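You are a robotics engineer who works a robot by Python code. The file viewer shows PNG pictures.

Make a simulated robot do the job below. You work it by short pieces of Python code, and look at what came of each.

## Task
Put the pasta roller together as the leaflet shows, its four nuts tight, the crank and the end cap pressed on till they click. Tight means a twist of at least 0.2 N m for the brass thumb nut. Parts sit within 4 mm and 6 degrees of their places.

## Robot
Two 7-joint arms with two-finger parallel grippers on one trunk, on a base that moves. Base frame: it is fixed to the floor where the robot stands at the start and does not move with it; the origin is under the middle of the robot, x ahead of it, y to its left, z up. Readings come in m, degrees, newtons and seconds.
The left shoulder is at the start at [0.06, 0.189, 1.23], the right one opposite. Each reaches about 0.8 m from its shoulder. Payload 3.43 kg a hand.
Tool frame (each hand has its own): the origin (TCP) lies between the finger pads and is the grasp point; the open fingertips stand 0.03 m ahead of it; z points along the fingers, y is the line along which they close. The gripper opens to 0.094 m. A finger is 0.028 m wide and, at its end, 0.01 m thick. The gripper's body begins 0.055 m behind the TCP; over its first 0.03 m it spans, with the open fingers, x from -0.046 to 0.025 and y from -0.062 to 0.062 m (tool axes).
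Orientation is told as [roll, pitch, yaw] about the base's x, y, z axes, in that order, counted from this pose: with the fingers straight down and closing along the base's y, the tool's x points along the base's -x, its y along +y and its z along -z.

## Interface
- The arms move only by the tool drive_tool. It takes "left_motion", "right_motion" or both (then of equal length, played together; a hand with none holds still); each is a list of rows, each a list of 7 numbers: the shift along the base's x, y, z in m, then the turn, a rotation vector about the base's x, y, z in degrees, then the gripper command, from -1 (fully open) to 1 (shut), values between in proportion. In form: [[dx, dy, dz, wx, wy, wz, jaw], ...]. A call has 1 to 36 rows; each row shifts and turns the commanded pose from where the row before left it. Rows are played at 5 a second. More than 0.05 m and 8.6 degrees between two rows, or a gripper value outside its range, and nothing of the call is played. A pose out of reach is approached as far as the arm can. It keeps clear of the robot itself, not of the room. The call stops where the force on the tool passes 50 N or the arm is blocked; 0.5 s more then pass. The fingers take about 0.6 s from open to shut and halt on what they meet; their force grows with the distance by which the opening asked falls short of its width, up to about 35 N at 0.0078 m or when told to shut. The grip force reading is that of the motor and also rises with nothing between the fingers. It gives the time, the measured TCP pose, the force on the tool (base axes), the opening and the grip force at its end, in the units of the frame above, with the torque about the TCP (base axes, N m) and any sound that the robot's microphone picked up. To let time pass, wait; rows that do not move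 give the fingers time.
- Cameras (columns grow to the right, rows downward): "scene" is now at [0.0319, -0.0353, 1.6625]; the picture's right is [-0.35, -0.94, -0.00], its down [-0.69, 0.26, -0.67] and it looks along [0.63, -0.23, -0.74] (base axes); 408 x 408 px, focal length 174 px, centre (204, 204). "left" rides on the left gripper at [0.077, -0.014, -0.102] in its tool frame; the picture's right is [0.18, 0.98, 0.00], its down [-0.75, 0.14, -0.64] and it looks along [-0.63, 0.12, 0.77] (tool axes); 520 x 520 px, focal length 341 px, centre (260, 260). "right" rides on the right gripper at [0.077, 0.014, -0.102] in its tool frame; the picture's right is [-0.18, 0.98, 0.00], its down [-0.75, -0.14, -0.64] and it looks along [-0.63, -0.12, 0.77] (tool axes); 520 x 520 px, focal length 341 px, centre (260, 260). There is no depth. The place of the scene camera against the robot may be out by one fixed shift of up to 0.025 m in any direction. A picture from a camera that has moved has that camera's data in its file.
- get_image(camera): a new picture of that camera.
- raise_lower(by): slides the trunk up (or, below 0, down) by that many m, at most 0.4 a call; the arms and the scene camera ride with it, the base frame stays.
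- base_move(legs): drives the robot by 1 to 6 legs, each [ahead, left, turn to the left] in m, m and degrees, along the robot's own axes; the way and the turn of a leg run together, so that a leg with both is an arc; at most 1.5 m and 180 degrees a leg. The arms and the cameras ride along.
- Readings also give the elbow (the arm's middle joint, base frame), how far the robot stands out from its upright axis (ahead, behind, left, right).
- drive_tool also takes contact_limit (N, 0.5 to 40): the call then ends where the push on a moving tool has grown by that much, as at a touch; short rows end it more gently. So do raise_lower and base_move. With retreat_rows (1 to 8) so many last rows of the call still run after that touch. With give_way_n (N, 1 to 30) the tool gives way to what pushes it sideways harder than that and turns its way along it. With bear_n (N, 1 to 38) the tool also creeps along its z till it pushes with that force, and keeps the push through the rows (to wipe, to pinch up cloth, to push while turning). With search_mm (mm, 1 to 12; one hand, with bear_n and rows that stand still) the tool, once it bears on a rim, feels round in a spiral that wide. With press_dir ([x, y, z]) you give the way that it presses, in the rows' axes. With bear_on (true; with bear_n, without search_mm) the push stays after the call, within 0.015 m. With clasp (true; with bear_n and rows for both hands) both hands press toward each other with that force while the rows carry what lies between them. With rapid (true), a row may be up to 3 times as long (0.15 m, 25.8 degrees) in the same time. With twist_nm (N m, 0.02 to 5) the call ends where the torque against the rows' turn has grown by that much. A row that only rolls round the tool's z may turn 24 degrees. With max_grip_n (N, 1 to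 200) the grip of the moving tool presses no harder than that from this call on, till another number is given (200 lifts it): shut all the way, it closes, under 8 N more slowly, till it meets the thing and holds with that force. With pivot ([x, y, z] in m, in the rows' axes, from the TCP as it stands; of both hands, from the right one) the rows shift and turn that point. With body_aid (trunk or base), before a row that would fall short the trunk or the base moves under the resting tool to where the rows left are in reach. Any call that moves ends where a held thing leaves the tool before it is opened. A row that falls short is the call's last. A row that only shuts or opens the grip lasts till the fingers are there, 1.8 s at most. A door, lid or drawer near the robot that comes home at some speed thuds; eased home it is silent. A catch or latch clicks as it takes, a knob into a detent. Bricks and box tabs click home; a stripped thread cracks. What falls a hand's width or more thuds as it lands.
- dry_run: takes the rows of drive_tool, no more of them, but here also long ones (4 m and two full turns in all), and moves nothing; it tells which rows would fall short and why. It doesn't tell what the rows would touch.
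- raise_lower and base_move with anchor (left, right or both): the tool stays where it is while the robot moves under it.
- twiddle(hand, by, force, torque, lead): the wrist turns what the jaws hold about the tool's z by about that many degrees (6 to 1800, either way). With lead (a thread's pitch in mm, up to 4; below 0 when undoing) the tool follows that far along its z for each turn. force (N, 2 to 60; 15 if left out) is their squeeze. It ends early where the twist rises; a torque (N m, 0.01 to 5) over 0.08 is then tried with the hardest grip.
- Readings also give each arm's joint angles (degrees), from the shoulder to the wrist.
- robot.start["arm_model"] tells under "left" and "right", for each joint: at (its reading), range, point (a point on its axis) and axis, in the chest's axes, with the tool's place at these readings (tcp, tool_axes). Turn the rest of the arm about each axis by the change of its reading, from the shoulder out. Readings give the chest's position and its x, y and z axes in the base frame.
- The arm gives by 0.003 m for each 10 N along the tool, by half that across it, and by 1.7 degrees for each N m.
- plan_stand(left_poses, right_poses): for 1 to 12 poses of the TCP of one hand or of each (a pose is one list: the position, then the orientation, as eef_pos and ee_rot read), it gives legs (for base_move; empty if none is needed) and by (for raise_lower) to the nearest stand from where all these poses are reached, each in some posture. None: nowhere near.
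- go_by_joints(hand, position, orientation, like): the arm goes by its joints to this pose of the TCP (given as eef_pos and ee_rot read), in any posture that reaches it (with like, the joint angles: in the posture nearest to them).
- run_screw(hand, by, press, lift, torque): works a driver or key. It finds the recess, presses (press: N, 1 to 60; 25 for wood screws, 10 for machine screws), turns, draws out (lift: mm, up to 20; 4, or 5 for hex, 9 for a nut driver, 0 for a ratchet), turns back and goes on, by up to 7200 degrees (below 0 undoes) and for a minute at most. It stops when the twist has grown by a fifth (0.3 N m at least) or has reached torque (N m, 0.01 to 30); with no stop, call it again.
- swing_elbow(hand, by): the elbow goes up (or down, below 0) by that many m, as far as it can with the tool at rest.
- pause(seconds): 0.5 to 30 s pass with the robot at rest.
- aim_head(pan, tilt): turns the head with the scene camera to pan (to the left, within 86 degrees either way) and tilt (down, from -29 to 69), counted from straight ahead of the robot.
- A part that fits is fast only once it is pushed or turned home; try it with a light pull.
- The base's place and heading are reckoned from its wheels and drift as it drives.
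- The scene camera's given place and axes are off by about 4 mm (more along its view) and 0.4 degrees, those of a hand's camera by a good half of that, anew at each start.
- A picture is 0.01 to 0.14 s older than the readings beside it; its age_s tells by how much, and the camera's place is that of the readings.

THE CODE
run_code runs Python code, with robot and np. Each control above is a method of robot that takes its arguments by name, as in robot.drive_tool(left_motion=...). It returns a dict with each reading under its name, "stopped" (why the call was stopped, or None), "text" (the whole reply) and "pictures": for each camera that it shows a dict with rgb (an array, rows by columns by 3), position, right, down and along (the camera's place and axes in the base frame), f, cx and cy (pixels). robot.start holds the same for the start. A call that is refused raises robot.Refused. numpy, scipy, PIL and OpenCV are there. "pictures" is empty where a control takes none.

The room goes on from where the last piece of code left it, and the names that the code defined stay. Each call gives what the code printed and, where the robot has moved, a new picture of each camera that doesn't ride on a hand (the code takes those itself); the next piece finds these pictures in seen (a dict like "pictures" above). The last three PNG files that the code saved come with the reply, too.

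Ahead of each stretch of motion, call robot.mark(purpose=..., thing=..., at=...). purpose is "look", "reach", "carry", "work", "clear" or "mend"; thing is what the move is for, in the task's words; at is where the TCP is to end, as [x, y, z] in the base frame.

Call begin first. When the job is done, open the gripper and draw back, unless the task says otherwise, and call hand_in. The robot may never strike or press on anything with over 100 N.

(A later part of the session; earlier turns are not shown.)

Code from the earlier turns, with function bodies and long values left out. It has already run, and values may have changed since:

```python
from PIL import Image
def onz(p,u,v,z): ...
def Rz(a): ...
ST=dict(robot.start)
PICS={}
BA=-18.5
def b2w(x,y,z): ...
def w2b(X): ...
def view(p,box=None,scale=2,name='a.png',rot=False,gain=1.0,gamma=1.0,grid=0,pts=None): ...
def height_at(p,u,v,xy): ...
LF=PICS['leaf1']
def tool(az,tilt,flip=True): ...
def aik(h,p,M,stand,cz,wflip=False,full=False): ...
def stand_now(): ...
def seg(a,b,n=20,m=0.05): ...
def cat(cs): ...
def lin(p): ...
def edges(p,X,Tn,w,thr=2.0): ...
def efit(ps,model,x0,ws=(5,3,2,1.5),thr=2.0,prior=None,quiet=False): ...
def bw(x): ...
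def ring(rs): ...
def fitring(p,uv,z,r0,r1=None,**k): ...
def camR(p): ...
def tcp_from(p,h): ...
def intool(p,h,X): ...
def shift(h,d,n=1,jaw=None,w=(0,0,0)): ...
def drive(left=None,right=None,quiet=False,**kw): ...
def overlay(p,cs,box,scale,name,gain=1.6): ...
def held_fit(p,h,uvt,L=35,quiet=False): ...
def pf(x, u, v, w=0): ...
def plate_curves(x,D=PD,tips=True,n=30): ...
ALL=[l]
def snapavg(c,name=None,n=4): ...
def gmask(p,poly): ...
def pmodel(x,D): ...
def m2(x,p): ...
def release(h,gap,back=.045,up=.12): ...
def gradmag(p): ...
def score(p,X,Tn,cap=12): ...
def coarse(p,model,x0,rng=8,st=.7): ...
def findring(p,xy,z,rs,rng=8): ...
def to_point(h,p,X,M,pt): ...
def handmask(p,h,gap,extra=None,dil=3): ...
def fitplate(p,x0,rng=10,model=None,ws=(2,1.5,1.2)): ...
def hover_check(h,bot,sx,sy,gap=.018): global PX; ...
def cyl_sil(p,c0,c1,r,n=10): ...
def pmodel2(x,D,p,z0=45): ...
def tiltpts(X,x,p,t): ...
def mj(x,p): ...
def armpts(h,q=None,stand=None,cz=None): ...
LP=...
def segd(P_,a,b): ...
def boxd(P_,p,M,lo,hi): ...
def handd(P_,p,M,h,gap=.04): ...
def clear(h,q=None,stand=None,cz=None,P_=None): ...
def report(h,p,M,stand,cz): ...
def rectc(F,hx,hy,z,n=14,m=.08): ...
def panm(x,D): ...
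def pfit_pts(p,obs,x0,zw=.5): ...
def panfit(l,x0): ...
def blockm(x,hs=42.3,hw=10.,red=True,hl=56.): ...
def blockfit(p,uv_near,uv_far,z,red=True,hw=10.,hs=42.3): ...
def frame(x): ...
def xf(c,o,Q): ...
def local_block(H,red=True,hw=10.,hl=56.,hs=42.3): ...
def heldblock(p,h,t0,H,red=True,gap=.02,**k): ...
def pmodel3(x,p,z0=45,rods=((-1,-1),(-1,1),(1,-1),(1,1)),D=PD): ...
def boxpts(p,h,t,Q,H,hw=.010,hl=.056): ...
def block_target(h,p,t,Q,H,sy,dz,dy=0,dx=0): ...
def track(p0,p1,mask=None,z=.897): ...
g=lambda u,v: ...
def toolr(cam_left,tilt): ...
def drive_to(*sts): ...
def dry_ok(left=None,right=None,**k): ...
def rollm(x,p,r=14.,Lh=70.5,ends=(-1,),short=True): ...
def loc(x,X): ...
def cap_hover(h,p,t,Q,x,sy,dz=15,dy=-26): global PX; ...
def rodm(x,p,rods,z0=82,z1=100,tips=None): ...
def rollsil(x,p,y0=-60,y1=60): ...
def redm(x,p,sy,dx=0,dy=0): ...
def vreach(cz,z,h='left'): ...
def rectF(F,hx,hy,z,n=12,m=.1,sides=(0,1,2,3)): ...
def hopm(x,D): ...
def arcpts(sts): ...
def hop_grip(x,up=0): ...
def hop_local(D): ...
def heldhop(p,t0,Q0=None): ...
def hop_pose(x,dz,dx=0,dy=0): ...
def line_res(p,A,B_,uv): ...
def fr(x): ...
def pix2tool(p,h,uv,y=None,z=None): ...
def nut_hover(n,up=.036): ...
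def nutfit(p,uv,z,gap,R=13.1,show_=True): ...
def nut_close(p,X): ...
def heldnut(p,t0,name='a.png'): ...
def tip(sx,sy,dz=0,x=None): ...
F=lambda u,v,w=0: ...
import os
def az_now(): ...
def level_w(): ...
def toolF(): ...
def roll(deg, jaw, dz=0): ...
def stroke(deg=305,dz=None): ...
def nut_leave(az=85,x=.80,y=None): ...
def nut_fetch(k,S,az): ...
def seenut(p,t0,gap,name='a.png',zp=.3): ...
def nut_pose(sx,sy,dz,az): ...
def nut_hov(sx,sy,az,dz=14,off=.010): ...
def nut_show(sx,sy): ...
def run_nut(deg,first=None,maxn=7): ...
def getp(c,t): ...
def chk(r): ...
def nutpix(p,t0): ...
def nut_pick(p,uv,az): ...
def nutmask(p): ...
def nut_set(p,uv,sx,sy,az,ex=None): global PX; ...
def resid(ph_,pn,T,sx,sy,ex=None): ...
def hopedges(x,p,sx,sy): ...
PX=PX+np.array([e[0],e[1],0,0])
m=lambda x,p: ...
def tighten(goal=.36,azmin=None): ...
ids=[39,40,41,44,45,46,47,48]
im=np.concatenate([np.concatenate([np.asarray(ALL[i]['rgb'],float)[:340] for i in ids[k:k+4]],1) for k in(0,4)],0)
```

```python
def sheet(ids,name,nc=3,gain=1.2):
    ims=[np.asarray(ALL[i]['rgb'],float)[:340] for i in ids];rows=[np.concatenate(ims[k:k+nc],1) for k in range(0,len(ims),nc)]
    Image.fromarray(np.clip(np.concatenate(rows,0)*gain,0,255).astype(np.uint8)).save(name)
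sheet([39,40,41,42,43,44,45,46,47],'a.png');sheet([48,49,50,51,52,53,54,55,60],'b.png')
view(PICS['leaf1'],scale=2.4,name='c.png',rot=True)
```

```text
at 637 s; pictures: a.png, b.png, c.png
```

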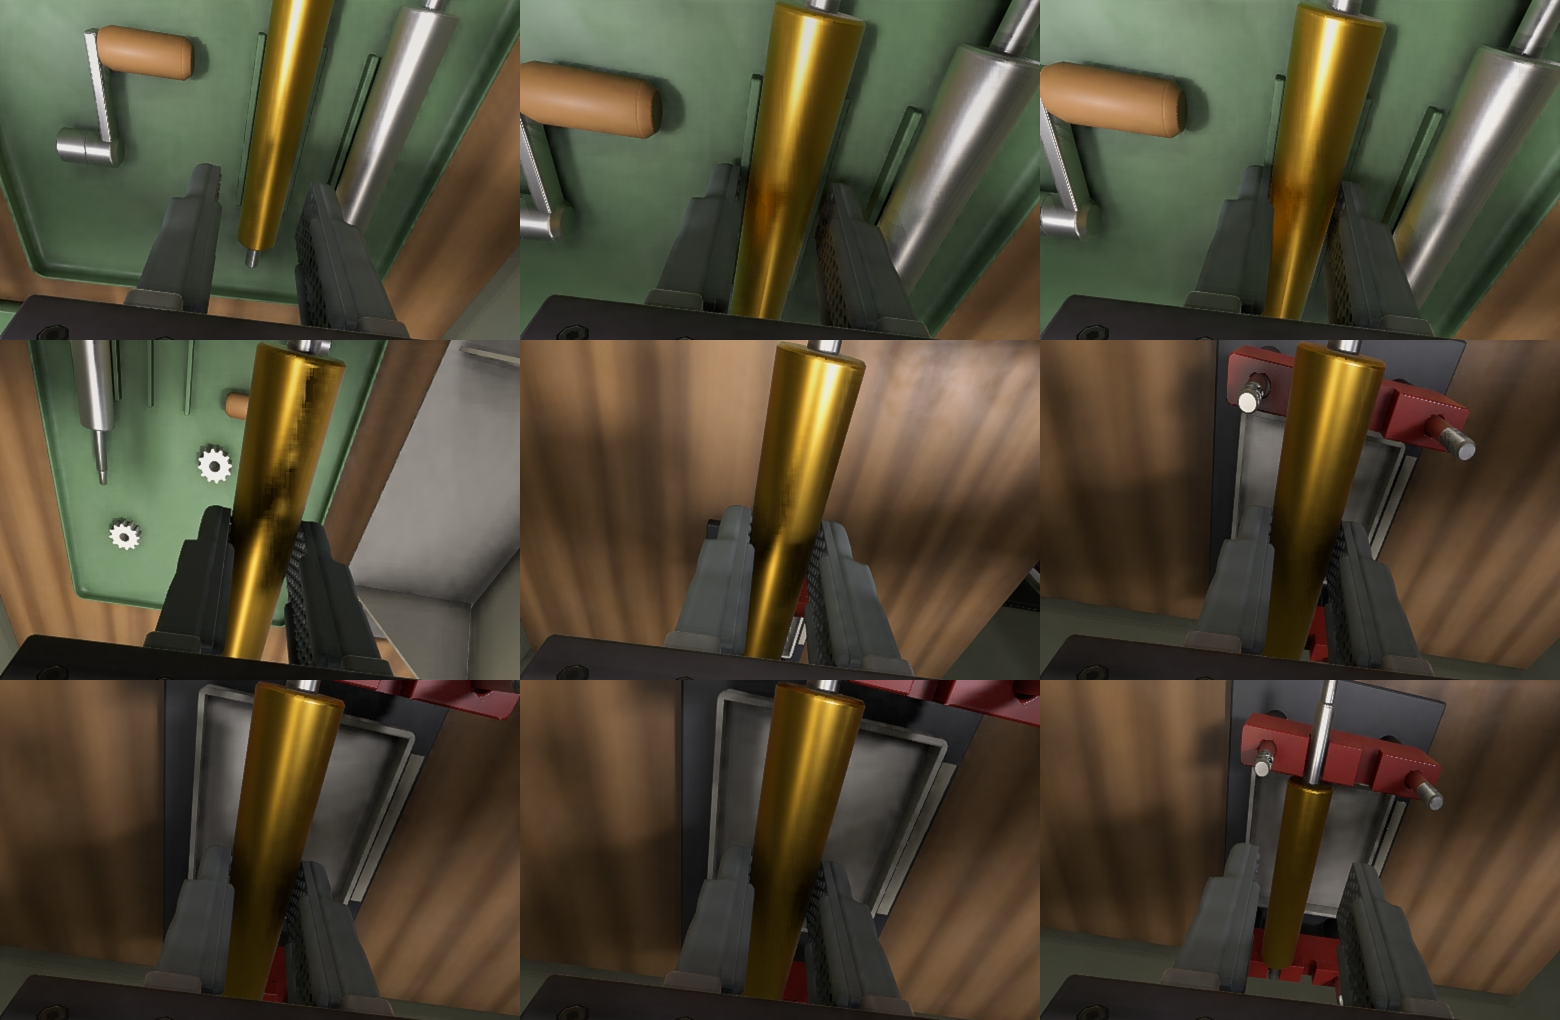

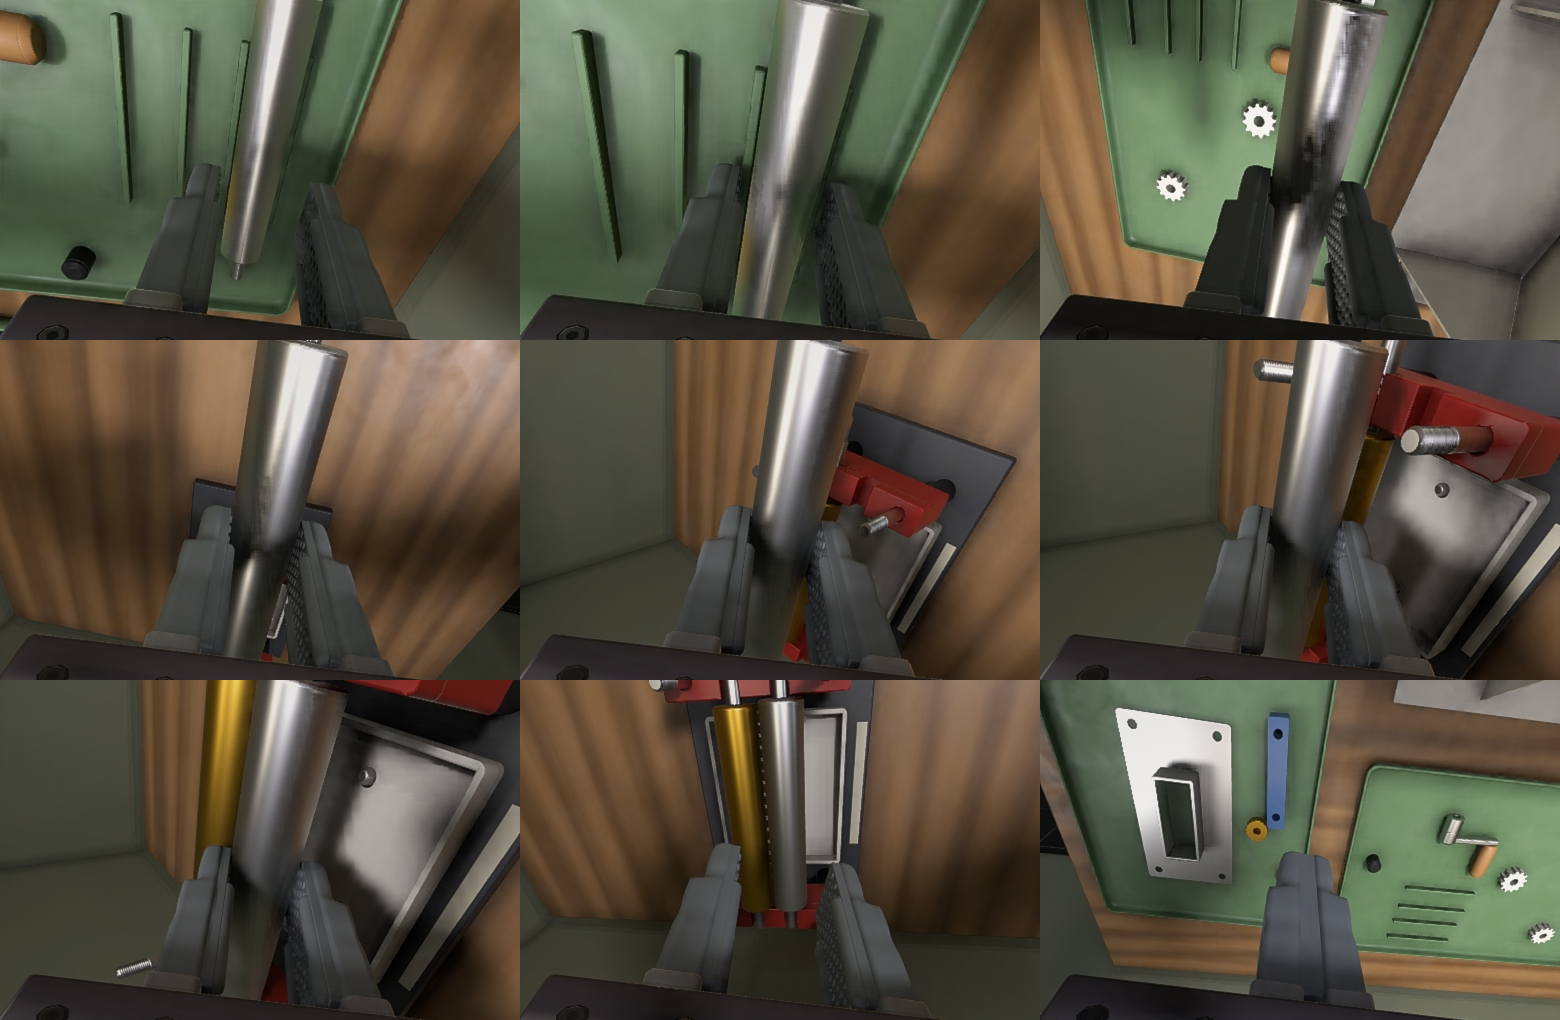

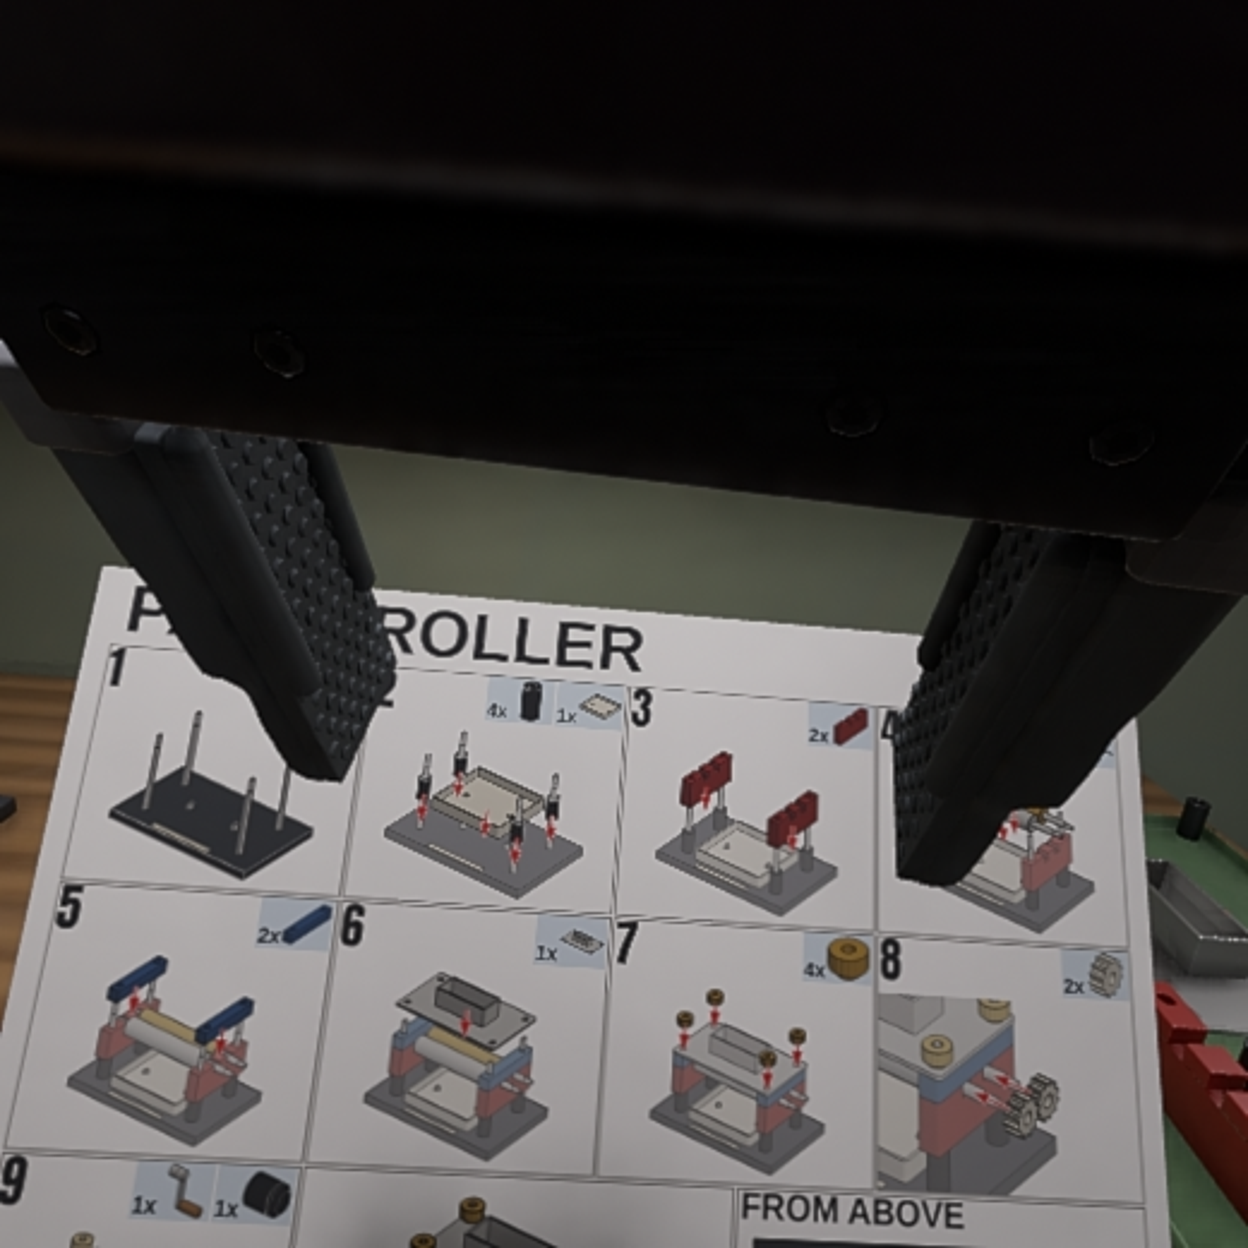

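```python
view(ALL[39],(40,15,210,180),6.5,'a.png',gain=1.4,grid=10)
def tile(specs,name,s=8):
    ims=[]
    for p,(u,v),gain in specs:
        a=np.asarray(p['rgb'],float);a=np.pad(a,((40,40),(40,40),(0,0)))[v+40-30:v+40+30,u+40-30:u+40+30];ims.append(np.asarray(Image.fromarray(np.clip(a*gain,0,255).astype(np.uint8)).resize((60*s,60*s),Image.BICUBIC)))
    Image.fromarray(np.concatenate([np.concatenate(ims[k:k+3],1) for k in range(0,len(ims),3)],0)).save(name)
g479=getp('left',479.1);g315=getp('left',315.1)
tile([(ALL[42],(215,125),1),(ALL[50],(219,120),1),(g479,(20,158),1),(g315,(102,282),1.2),(ALL[48],(78,262),3),(ALL[65],(400,308),3)],'b.png')
view(ALL[60],(380,120,500,210),10,'c.png',gain=1.3,grid=10)
```

```text
at 637 s; pictures: a.png, b.png, c.png
```

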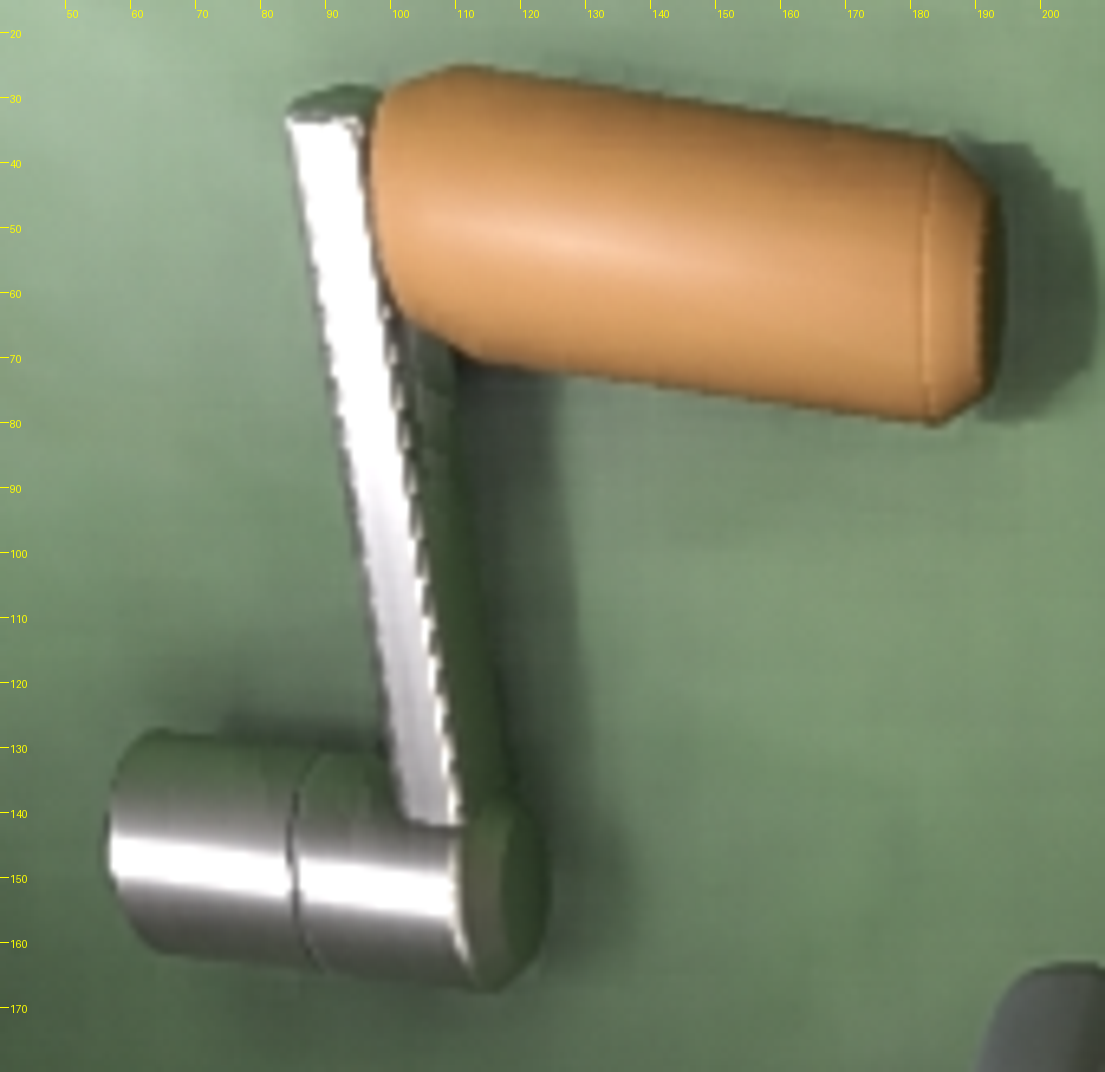

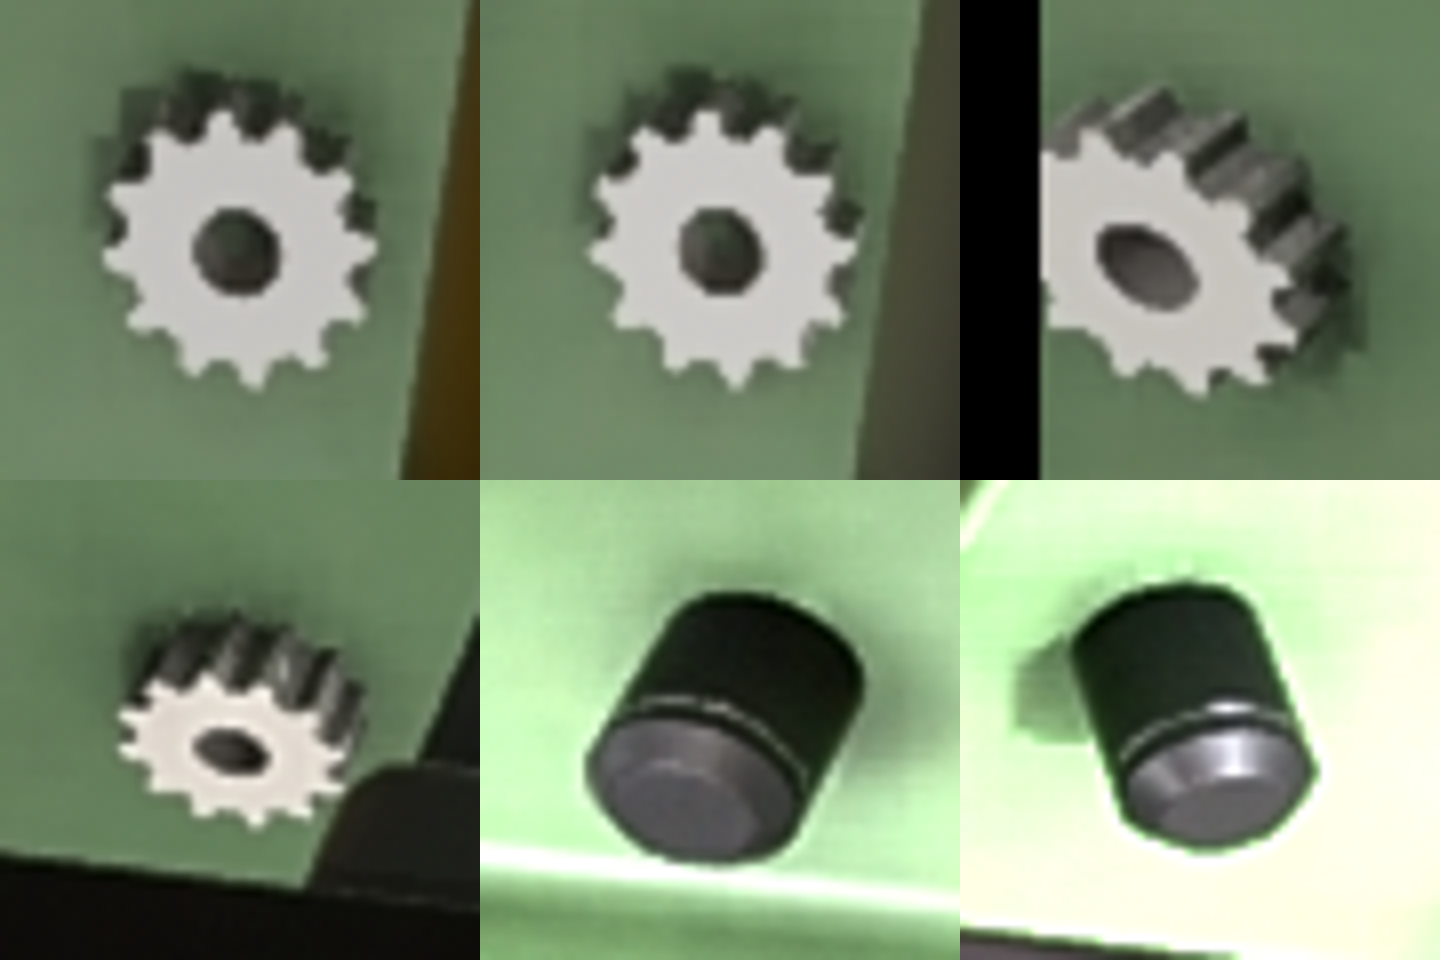

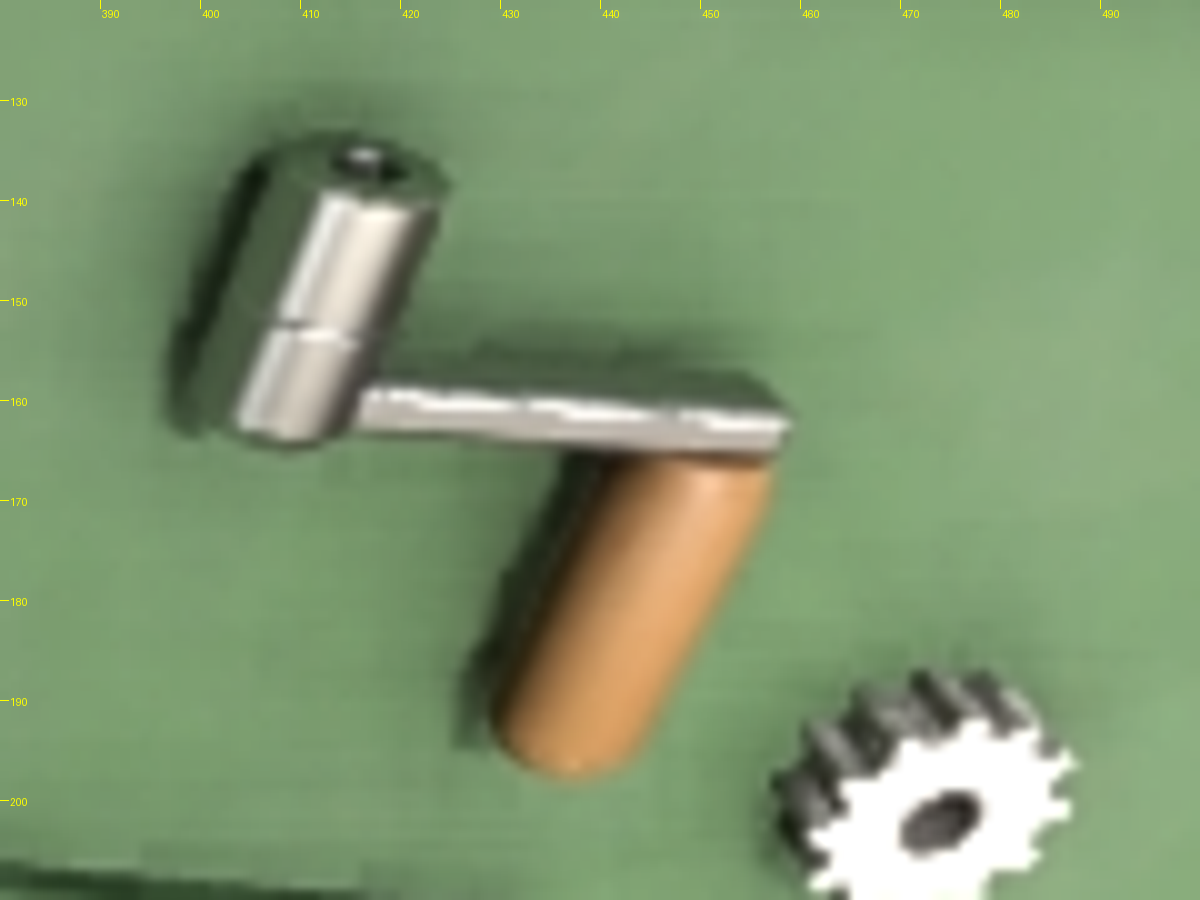

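```python
ZF=.8855
def Z(p,uv,z): return w2b(onz(p,*uv,z))*1000
# gear thickness from tooth edges in the oblique picture
def px(c,x,y,s=8): return (c[0]-30+x/s,c[1]-30+y/s)
for top_,bot_ in((px((20,158),1082-960,130),px((20,158),1165-960,86)),(px((20,158),1180-960,152),px((20,158),1238-960,112))):
    b_=onz(g479,*bot_,ZF);print('gear top z',height_at(g479,*top_,b_[:2]))
p=ALL[42]
for c in((214.7,126.5),(124.5,197)): print('gear',Z(p,c,.8985))
print('tip dia',np.linalg.norm(Z(p,px((215,125),222,110),.8985)-Z(p,px((215,125),254,390),.8985)),np.linalg.norm(Z(p,px((215,125),104,258),.8985)-Z(p,px((215,125),376,245),.8985)),'hole',np.linalg.norm(Z(p,px((215,125),192,252),.8985)-Z(p,px((215,125),282,252),.8985)))
print('gear B',Z(g479,px((20,158),1148-960,268),.8985),Z(g315,px((102,282),232,752-480),.8985))
p=ALL[39];zc=ZF+.0095
for n,uv in(('hub sil near',(63,127)),('hub sil far',(65,161.5)),('hub sil far end',(115,167.5)),('handle near0',(111,25)),('handle near1',(185,36.5)),('handle far0',(114,70.5)),('handle far1',(184,80.5)),('hub end face',(118,152)),('handle end',(192,59))): print(n,Z(p,uv,zc))
for n,uv in(('hub top bore end',(56.8,146)),('hub top groove',(85.3,149)),('hub top outer',(110,152))): print(n,Z(p,uv,ZF+.0185))
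for n,uv in(('arm tip a',(84,34)),('arm tip b',(95.3,34)),('arm root a',(102,141)),('arm root b',(111,142))): print(n,Z(p,uv,ZF+.016))
p=ALL[48];b0=Z(p,px((78,262),750-480,592-480),ZF);print('cap base near',b0)
for z in(.905,.908,.911): print(z,Z(p,px((78,262),690-480,808-480),z),Z(ALL[65],px((400,308),1222-960,807-480),z),np.linalg.norm(Z(p,px((78,262),587-480,770-480),z-.003)-Z(p,px((78,262),800-480,805-480),z-.003)))
print(Z(ALL[65],px((400,308),1175-960,583-480),ZF))
t1p=PICS['t1'];view(t1p,(230,270,320,340),10,'a.png',gain=2,grid=10)
```

```text
gear top z (np.float64(0.9012282019899889), np.float64(0.0009701659645288849))
gear top z (np.float64(0.8980008664550692), np.float64(0.00014959211535832138))
gear [831.2888 -48.0283 898.5   ]
gear [922.6864  47.4827 898.5   ]
tip dia 33.38797744184114 33.17065038790979 hole 10.921490701781583
gear B [917.4943  43.1437 898.5   ] [924.8869  45.8363 898.5   ]
hub sil near [ 751.2983 -143.7592  895.    ]
hub sil far [ 747.8156 -165.8355  895.    ]
hub sil far end [ 778.4532 -165.4462  895.    ]
handle near0 [785.8759 -88.4611 895.    ]
handle near1 [822.2477 -88.0145 895.    ]
handle far0 [ 784.8001 -108.926   895.    ]
handle far1 [ 821.8123 -108.4217  895.    ]
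hub end face [ 781.5596 -154.7105  895.    ]
handle end [825.9297 -97.5143 895.    ]
hub top bore end [ 749.9017 -151.942   904.    ]
hub top groove [ 766.0412 -151.4127  904.    ]
hub top outer [ 780.1523 -151.1995  904.    ]
arm tip a [774.6044 -93.1716 901.5   ]
arm tip b [780.0513 -92.3773 901.5   ]
arm root a [ 775.438  -146.2038  901.5   ]
arm root b [ 780.5773 -146.0561  901.5   ]
cap base near [ 820.1047 -228.0004  885.5   ]
0.905 [ 820.4583 -236.8993  905.    ] [ 818.7479 -237.1005  905.    ] 17.729233364964973
0.908 [ 822.0651 -233.8721  908.    ] [ 815.0989 -239.8365  908.    ] 17.439065879449938
0.911 [ 823.672  -230.8449  911.    ] [ 811.4499 -242.5725  911.    ] 17.148898393935028
[ 810.3049 -239.9696  885.5   ]
at 637 s; pictures: a.png
```

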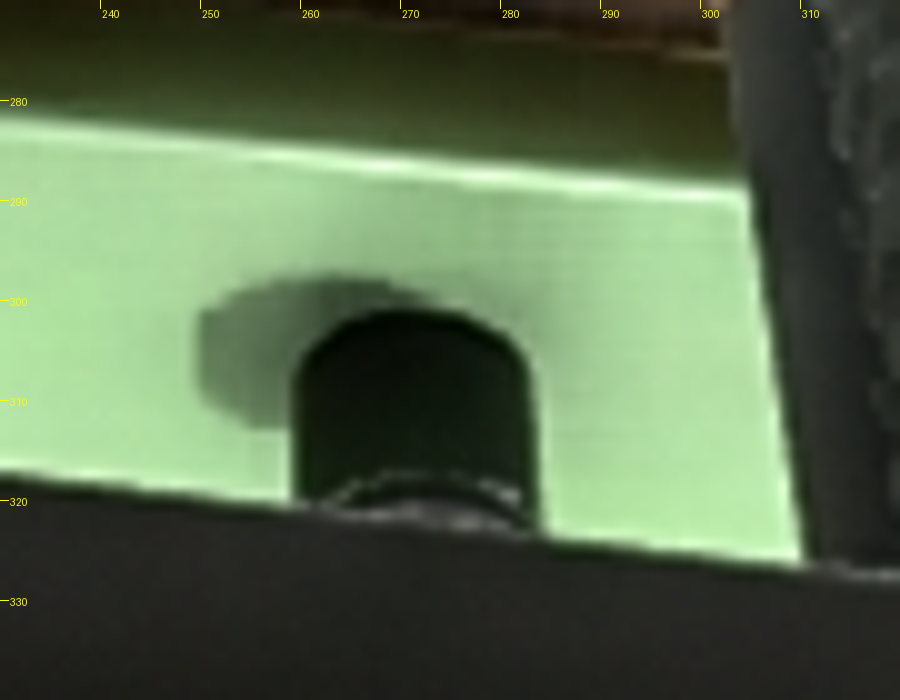

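```python
PXO=np.array([776,492,-.5,897.])
def old2new(X,x=None):
    x=PX if x is None else x;b=np.atleast_2d(X)@Rz(-BA).T-np.array([PXO[0],PXO[1],0])/1000
    return np.squeeze((b@Rz(x[2]-PXO[2]).T+np.array([x[0],x[1],0])/1000)@Rz(BA).T)
LP0=LP.copy() if 'LP0' not in globals() else LP0
LP=old2new(LP0);Lb=LP@Rz(-BA).T;print(Lb.min(0),Lb.max(0));print('top',Lb[Lb[:,2]>1.14].min(0),Lb[Lb[:,2]>1.14].max(0))
GA,GB,CAPP,HUB=[w2b(old2new(b2w(*v))) for v in((.830,-.047,.899),(.921,.046,.899),(.820,-.237,.905),(.765,-.1545,.895))];print(GA,GB,CAPP,HUB)
def insM(beta,gam,yaw=None):
    yaw=PX[2] if yaw is None else yaw;b,g=np.radians([beta,gam]);per=np.array([np.cos(g),0,-np.sin(g)]);Y=np.array([0,1.,0])
    z=np.cos(b)*Y+np.sin(b)*per;x=-np.sin(b)*Y+np.cos(b)*per;return Rz(BA+yaw)@np.stack([x,np.cross(z,x),z],1)
def axv(beta): b=np.radians(beta);return np.array([-np.sin(b),0,np.cos(b)])
def botpt(beta,h0=.003,off=0.): 
    b=np.radians(beta);return np.array([-.014,0,.030])+h0*axv(beta)+off*np.array([np.cos(b),0,np.sin(b)])
def pick_pose(xy,az,beta,up=0,h0=.003,off=0.):
    M=tool(az,beta,True);return b2w(xy[0],xy[1],ZF+up)-M@botpt(beta,h0,off),M
def ins_pose(sx,yy,beta,gam,h0=.003,off=0.):
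    M=insM(beta,gam);return pf(PX,sx*15,-yy,74)-M@botpt(beta,h0,off),M
def rep2(p,M,S,cz,h='left'):
    out=[]
    for fl in(False,True):
        al=[(m,q) for m,q in aik(h,p,M,S,cz,wflip=fl,full=True) if m>2]
        if not al: out.append('-');continue
        al.sort(key=lambda t:t[1][1:4].sum());m,q=max(al,key=lambda t:t[0]);ph=lambda q:round(q[1:4].sum()-90)
        out.append('slope %d..%d clr %.3f..%.3f m %d q %s'%(ph(al[0][1]),ph(al[-1][1]),min(clear(h,al[0][1],S,cz,LP)),min(clear(h,al[-1][1],S,cz,LP)),m,q.round().astype(int).tolist()))
    print('   ',' | '.join(out),'hand %.3f'%min(handd(LP,p,M,h).values()))
S=stand_now();cz=1.352
for beta in(50,58):
    for gam in(20,):
        for sx in(1,-1):
            for yy in(96,135): print('ins',beta,gam,sx,yy,end='');rep2(*ins_pose(sx,yy,beta,gam),S,cz)
for G in(GA,GB):
    for az in(-90,-70,-50,-30): print('pick',G[:2],az,end='');rep2(*pick_pose(G,az,56),S,cz)
```

```text
[ 0.4577 -0.2729  0.886 ] [0.6582 0.1556 1.143 ]
top [ 0.6126 -0.2729  1.143 ] [0.6285 0.1498 1.143 ]
[ 0.8276 -0.0648  0.899 ] [0.922  0.0247 0.899 ] [ 0.8105 -0.2543  0.905 ] [ 0.7586 -0.1698  0.895 ]
ins 50 20 1 96    - | slope 77..105 clr 0.036..0.030 m 38 q [61, 67, 55, 62, 58, -77, 80] hand 0.154
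ins 50 20 1 135    - | slope 74..102 clr 0.001..-0.006 m 39 q [53, 67, 56, 59, 66, -75, 78] hand 0.126
ins 50 20 -1 96    - | slope 84..111 clr 0.033..0.019 m 35 q [59, 65, 58, 65, 59, -79, 85] hand 0.135
ins 50 20 -1 135    - | slope 81..108 clr -0.004..-0.023 m 37 q [51, 67, 55, 65, 67, -77, 83] hand 0.110
ins 58 20 1 96    - | slope 84..111 clr 0.058..0.051 m 35 q [65, 64, 57, 68, 44, -79, 86] hand 0.152
ins 58 20 1 135    - | slope 82..108 clr 0.021..0.008 m 37 q [57, 65, 56, 66, 53, -77, 85] hand 0.126
ins 58 20 -1 96    - | slope 91..117 clr 0.055..0.043 m 32 q [63, 63, 60, 71, 45, -83, 89] hand 0.130
ins 58 20 -1 135    - | slope 88..114 clr 0.017..-0.002 m 35 q [54, 64, 59, 70, 54, -80, 89] hand 0.106
pick [ 0.8276 -0.0648] -90    slope 39..49 clr 0.006..0.028 m 4 q [57, 112, -5, 32, 81, 51, 51] | slope 32..49 clr 0.003..0.028 m 25 q [57, 110, 0, 28, -100, -51, -127] hand 0.112
pick [ 0.8276 -0.0648] -70    slope 51..69 clr -0.002..0.048 m 17 q [53, 86, 40, 22, 112, 37, 36] | slope 51..69 clr -0.002..0.048 m 25 q [53, 86, 36, 28, -66, -38, -147] hand 0.085
pick [ 0.8276 -0.0648] -50    slope 56..76 clr -0.025..0.016 m 11 q [45, 78, 57, 15, 153, 28, 16] | slope 56..67 clr -0.025..-0.002 m 8 q [45, 78, 59, 12, -28, -27, -163] hand 0.056
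pick [ 0.8276 -0.0648] -30    slope 56..75 clr -0.036..-0.022 m 10 q [36, 78, 57, 15, -154, 28, -15] | slope 56..66 clr -0.036..-0.036 m 8 q [36, 78, 59, 12, 27, -27, 164] hand 0.042
pick [0.922  0.0247] -90    - | - hand 0.205
pick [0.922  0.0247] -70    slope 35..45 clr 0.047..0.056 m 10 q [67, 116, -6, 26, 84, 44, 58] | slope 35..45 clr 0.047..0.056 m 20 q [67, 115, -3, 22, -97, -44, -121] hand 0.173
pick [0.922  0.0247] -50    slope 49..65 clr 0.034..0.071 m 23 q [61, 90, 32, 25, 124, 31, 33] | slope 49..65 clr 0.034..0.071 m 23 q [61, 90, 30, 28, -55, -32, -149] hand 0.136
pick [0.922  0.0247] -30    - | - hand 0.121
at 637 s; pictures: none, as the robot has not moved
```

```python
def inplate(X,x): return Rz(-x[2])@(w2b(X)*1000-np.array([x[0],x[1],0]))
pA=[p for p in ALL if p.get('cam')=='left' and 511<p['t']<513][0];xA=[793.49,482.09,-2.23]
pB=[p for p in ALL if p.get('cam')=='left' and 593<p['t']<595][0];xB=[793.83,474.4,-2.64]
print(inplate(onz(pA,459,238,.887),xA),inplate(onz(pA,406,338,.887),xA),inplate(onz(pB,496,289.5,.887),xB),inplate(onz(pB,520,222,.887),xB))
Lp=np.array([inplate(X,PX) for X in LP]);lo=Lp[Lp[:,2]<890];print(lo.min(0),lo.max(0),Lp[Lp[:,2]>1140].min(0),Lp[Lp[:,2]>1140].max(0))
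ps=snapavg('scene');view(ps,(60,160,200,310),7,'a.png',gain=1.1,pts=LP[::3])
def best(p,M,S,cz,fl,h='left',fr=.75):
    al=[(m,q) for m,q in aik(h,p,M,S,cz,wflip=fl,full=True) if m>2]
    if not al: return None
    al.sort(key=lambda t:t[1][1:4].sum());m,q=al[int(fr*(len(al)-1))];return round(min(clear(h,q,S,cz,LP)),3),round(m),q.round().astype(int).tolist()
for S,cz in(((.177,.339,-80),1.352),((.177,.339,-80),1.41),((.177,.339,-80),1.27),((.12,.34,-60),1.352),((.13,.34,-45),1.352),((.13,.34,-45),1.41)):
    print(S,cz)
    for a in((1,130,60,20),(-1,130,60,30),(-1,130,60,40),(1,130,45,90)): print('  ins',a,best(*ins_pose(*a),S,cz,True))
    for G in(GA,GB):
        print('  pick',[(az,best(*pick_pose(G,az,60),S,cz,False)) for az in(-85,-70,-55)])
```

```text
[-114.1855 -329.4001  887.    ] [-298.5836 -328.0911  887.    ] [-299.3081 -328.6874  887.    ] [-191.9835 -329.1341  887.    ]
[-305.0911 -757.659   886.    ] [-114.9566 -334.6751  886.    ] [-150.097  -756.3064 1143.    ] [-146.4056 -333.3225 1143.    ]
(0.177, 0.339, -80) 1.352
  ins (1, 130, 60, 20) (np.float64(0.021), 34, [59, 71, 42, 80, 48, -81, 90])
  ins (-1, 130, 60, 30) (np.float64(0.021), 39, [58, 68, 37, 93, 48, -76, 89])
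  ins (-1, 130, 60, 40) (np.float64(0.025), 50, [59, 62, 37, 95, 49, -65, 80])
  ins (1, 130, 45, 90) (np.float64(0.104), 38, [61, 65, 37, 51, 126, -57, -31])
  pick [(-85, (np.float64(0.025), 5, [57, 105, 10, 28, 92, 50, 44])), (-70, (np.float64(0.028), 10, [53, 92, 21, 43, 122, 45, 23])), (-55, (np.float64(0.01), 11, [48, 86, 29, 47, 151, 44, 10]))]
  pick [(-85, None), (-70, None), (-55, (np.float64(0.059), 16, [64, 97, 19, 33, 121, 39, 31]))]
(0.177, 0.339, -80) 1.41
  ins (1, 130, 60, 20) (np.float64(0.023), 36, [59, 82, 45, 62, 48, -79, 87])
  ins (-1, 130, 60, 30) (np.float64(0.023), 41, [58, 79, 38, 79, 49, -74, 87])
  ins (-1, 130, 60, 40) (np.float64(0.026), 51, [59, 70, 43, 79, 50, -64, 78])
  ins (1, 130, 45, 90) (np.float64(0.106), 38, [61, 80, 28, 46, 126, -57, -30])
  pick [(-85, None), (-70, (np.float64(0.006), 14, [53, 115, 7, 26, 114, 41, 34])), (-55, (np.float64(0.001), 15, [48, 106, 15, 37, 149, 40, 13]))]
  pick [(-85, None), (-70, None), (-55, None)]
(0.177, 0.339, -80) 1.27
  ins (1, 130, 60, 20) (np.float64(0.021), 34, [59, 54, 42, 96, 48, -81, 90])
  ins (-1, 130, 60, 30) (np.float64(0.022), 37, [58, 53, 34, 110, 48, -75, 88])
  ins (-1, 130, 60, 40) (np.float64(0.026), 37, [59, 47, 35, 110, 50, -63, 77])
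  ins (1, 130, 45, 90) (np.float64(0.099), 36, [61, 48, 42, 59, 128, -60, -35])
  pick [(-85, (np.float64(0.042), 4, [57, 80, 22, 47, 96, 51, 36])), (-70, (np.float64(0.034), 9, [53, 71, 30, 57, 124, 46, 21])), (-55, (np.float64(0.01), 11, [48, 64, 40, 57, 151, 44, 10]))]
  pick [(-85, None), (-70, (np.float64(0.069), 8, [68, 83, 22, 38, 95, 47, 44])), (-55, (np.float64(0.069), 14, [64, 75, 28, 50, 125, 41, 26]))]
(0.12, 0.34, -60) 1.352
  ins (1, 130, 60, 20) (np.float64(0.032), 45, [32, 72, 42, 61, 59, -70, 75])
  ins (-1, 130, 60, 30) (np.float64(0.027), 51, [30, 65, 41, 72, 61, -64, 73])
  ins (-1, 130, 60, 40) (np.float64(0.027), 53, [32, 60, 42, 73, 66, -54, 62])
  ins (1, 130, 45, 90) (np.float64(0.078), 25, [36, 88, 16, 27, 137, -74, -46])
  pick [(-85, None), (-70, None), (-55, None)]
  pick [(-85, None), (-70, None), (-55, None)]
(0.13, 0.34, -45) 1.352
  ins (1, 130, 60, 20) (np.float64(0.035), 47, [11, 76, 38, 56, 67, -68, 69])
  ins (-1, 130, 60, 30) (np.float64(0.027), 54, [9, 67, 41, 64, 71, -61, 66])
  ins (-1, 130, 60, 40) (np.float64(0.028), 52, [11, 62, 43, 64, 77, -53, 53])
  ins (1, 130, 45, 90) None
  pick [(-85, None), (-70, None), (-55, None)]
  pick [(-85, None), (-70, None), (-55, None)]
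(0.13, 0.34, -45) 1.41
  ins (1, 130, 60, 20) (np.float64(0.035), 44, [11, 92, 29, 46, 68, -67, 67])
  ins (-1, 130, 60, 30) (np.float64(0.027), 52, [9, 81, 36, 54, 71, -61, 64])
  ins (-1, 130, 60, 40) (np.float64(0.028), 56, [11, 77, 35, 58, 76, -53, 54])
  ins (1, 130, 45, 90) None
  pick [(-85, None), (-70, None), (-55, None)]
  pick [(-85, None), (-70, None), (-55, None)]
at 637 s; pictures: a.png
```

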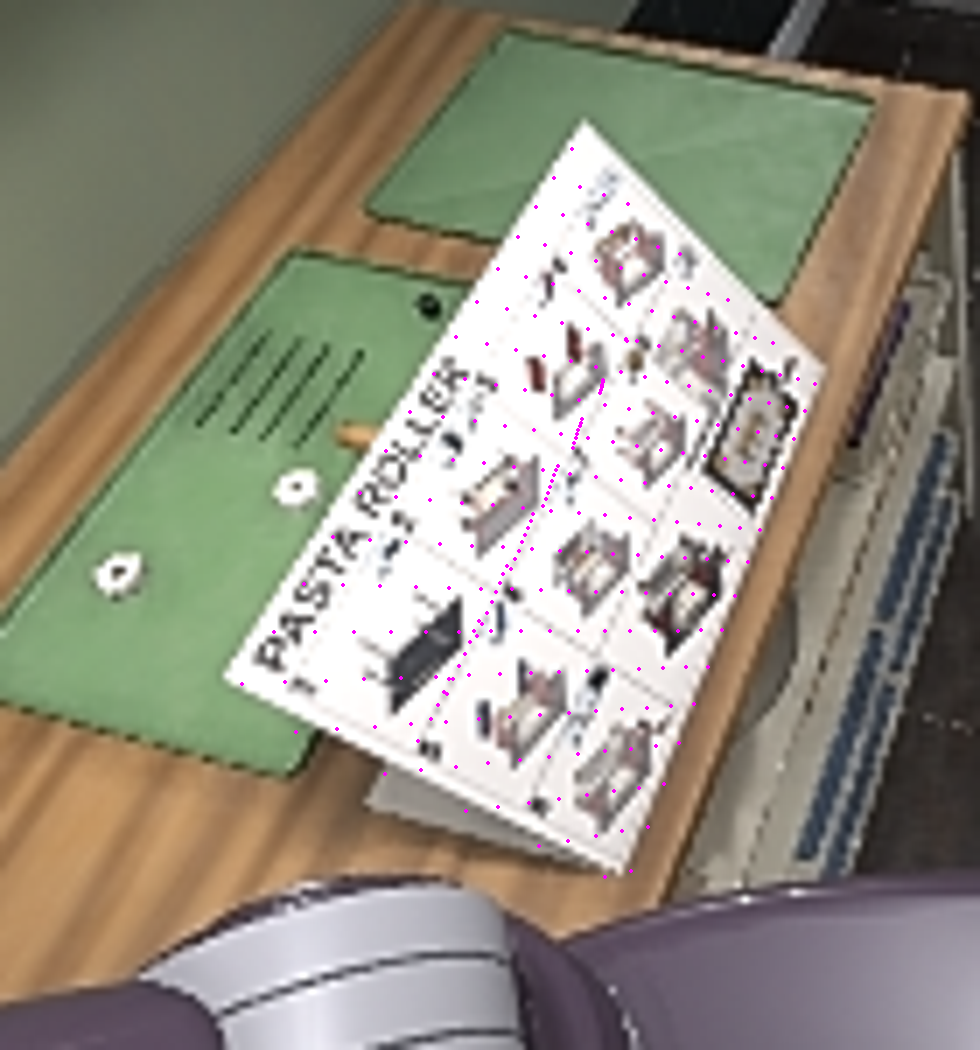

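```python
LP=LP+b2w(0,.005,0)
pts=armpts('right');print(np.round([np.linalg.norm(pts[i+1]-pts[i]) for i in range(len(pts)-1)],3))
cs=[]
for i,r_ in((3,.05),(4,.042),(5,.045)):
    if np.linalg.norm(pts[i+1]-pts[i])>.01: cs+=cyl_sil(ps,pts[i],pts[i+1],r_,10)
overlay(ps,np.vstack([cat(cs)[0],pts]),(230,110,408,270),7,'a.png',1.6)
print(np.round(ps['position'],3),[round(float(np.linalg.norm(x-ps['position'])),3) for x in pts])
view(ALL[68],(110,130,290,260),7,'b.png',gain=1.6)
```

```text
[0.1   0.159 0.163 0.093 0.184 0.07  0.135]
[0.274 0.235 1.778] [0.559, 0.466, 0.329, 0.223, 0.274, 0.426, 0.49, 0.618]
at 637 s; pictures: a.png, b.png
```

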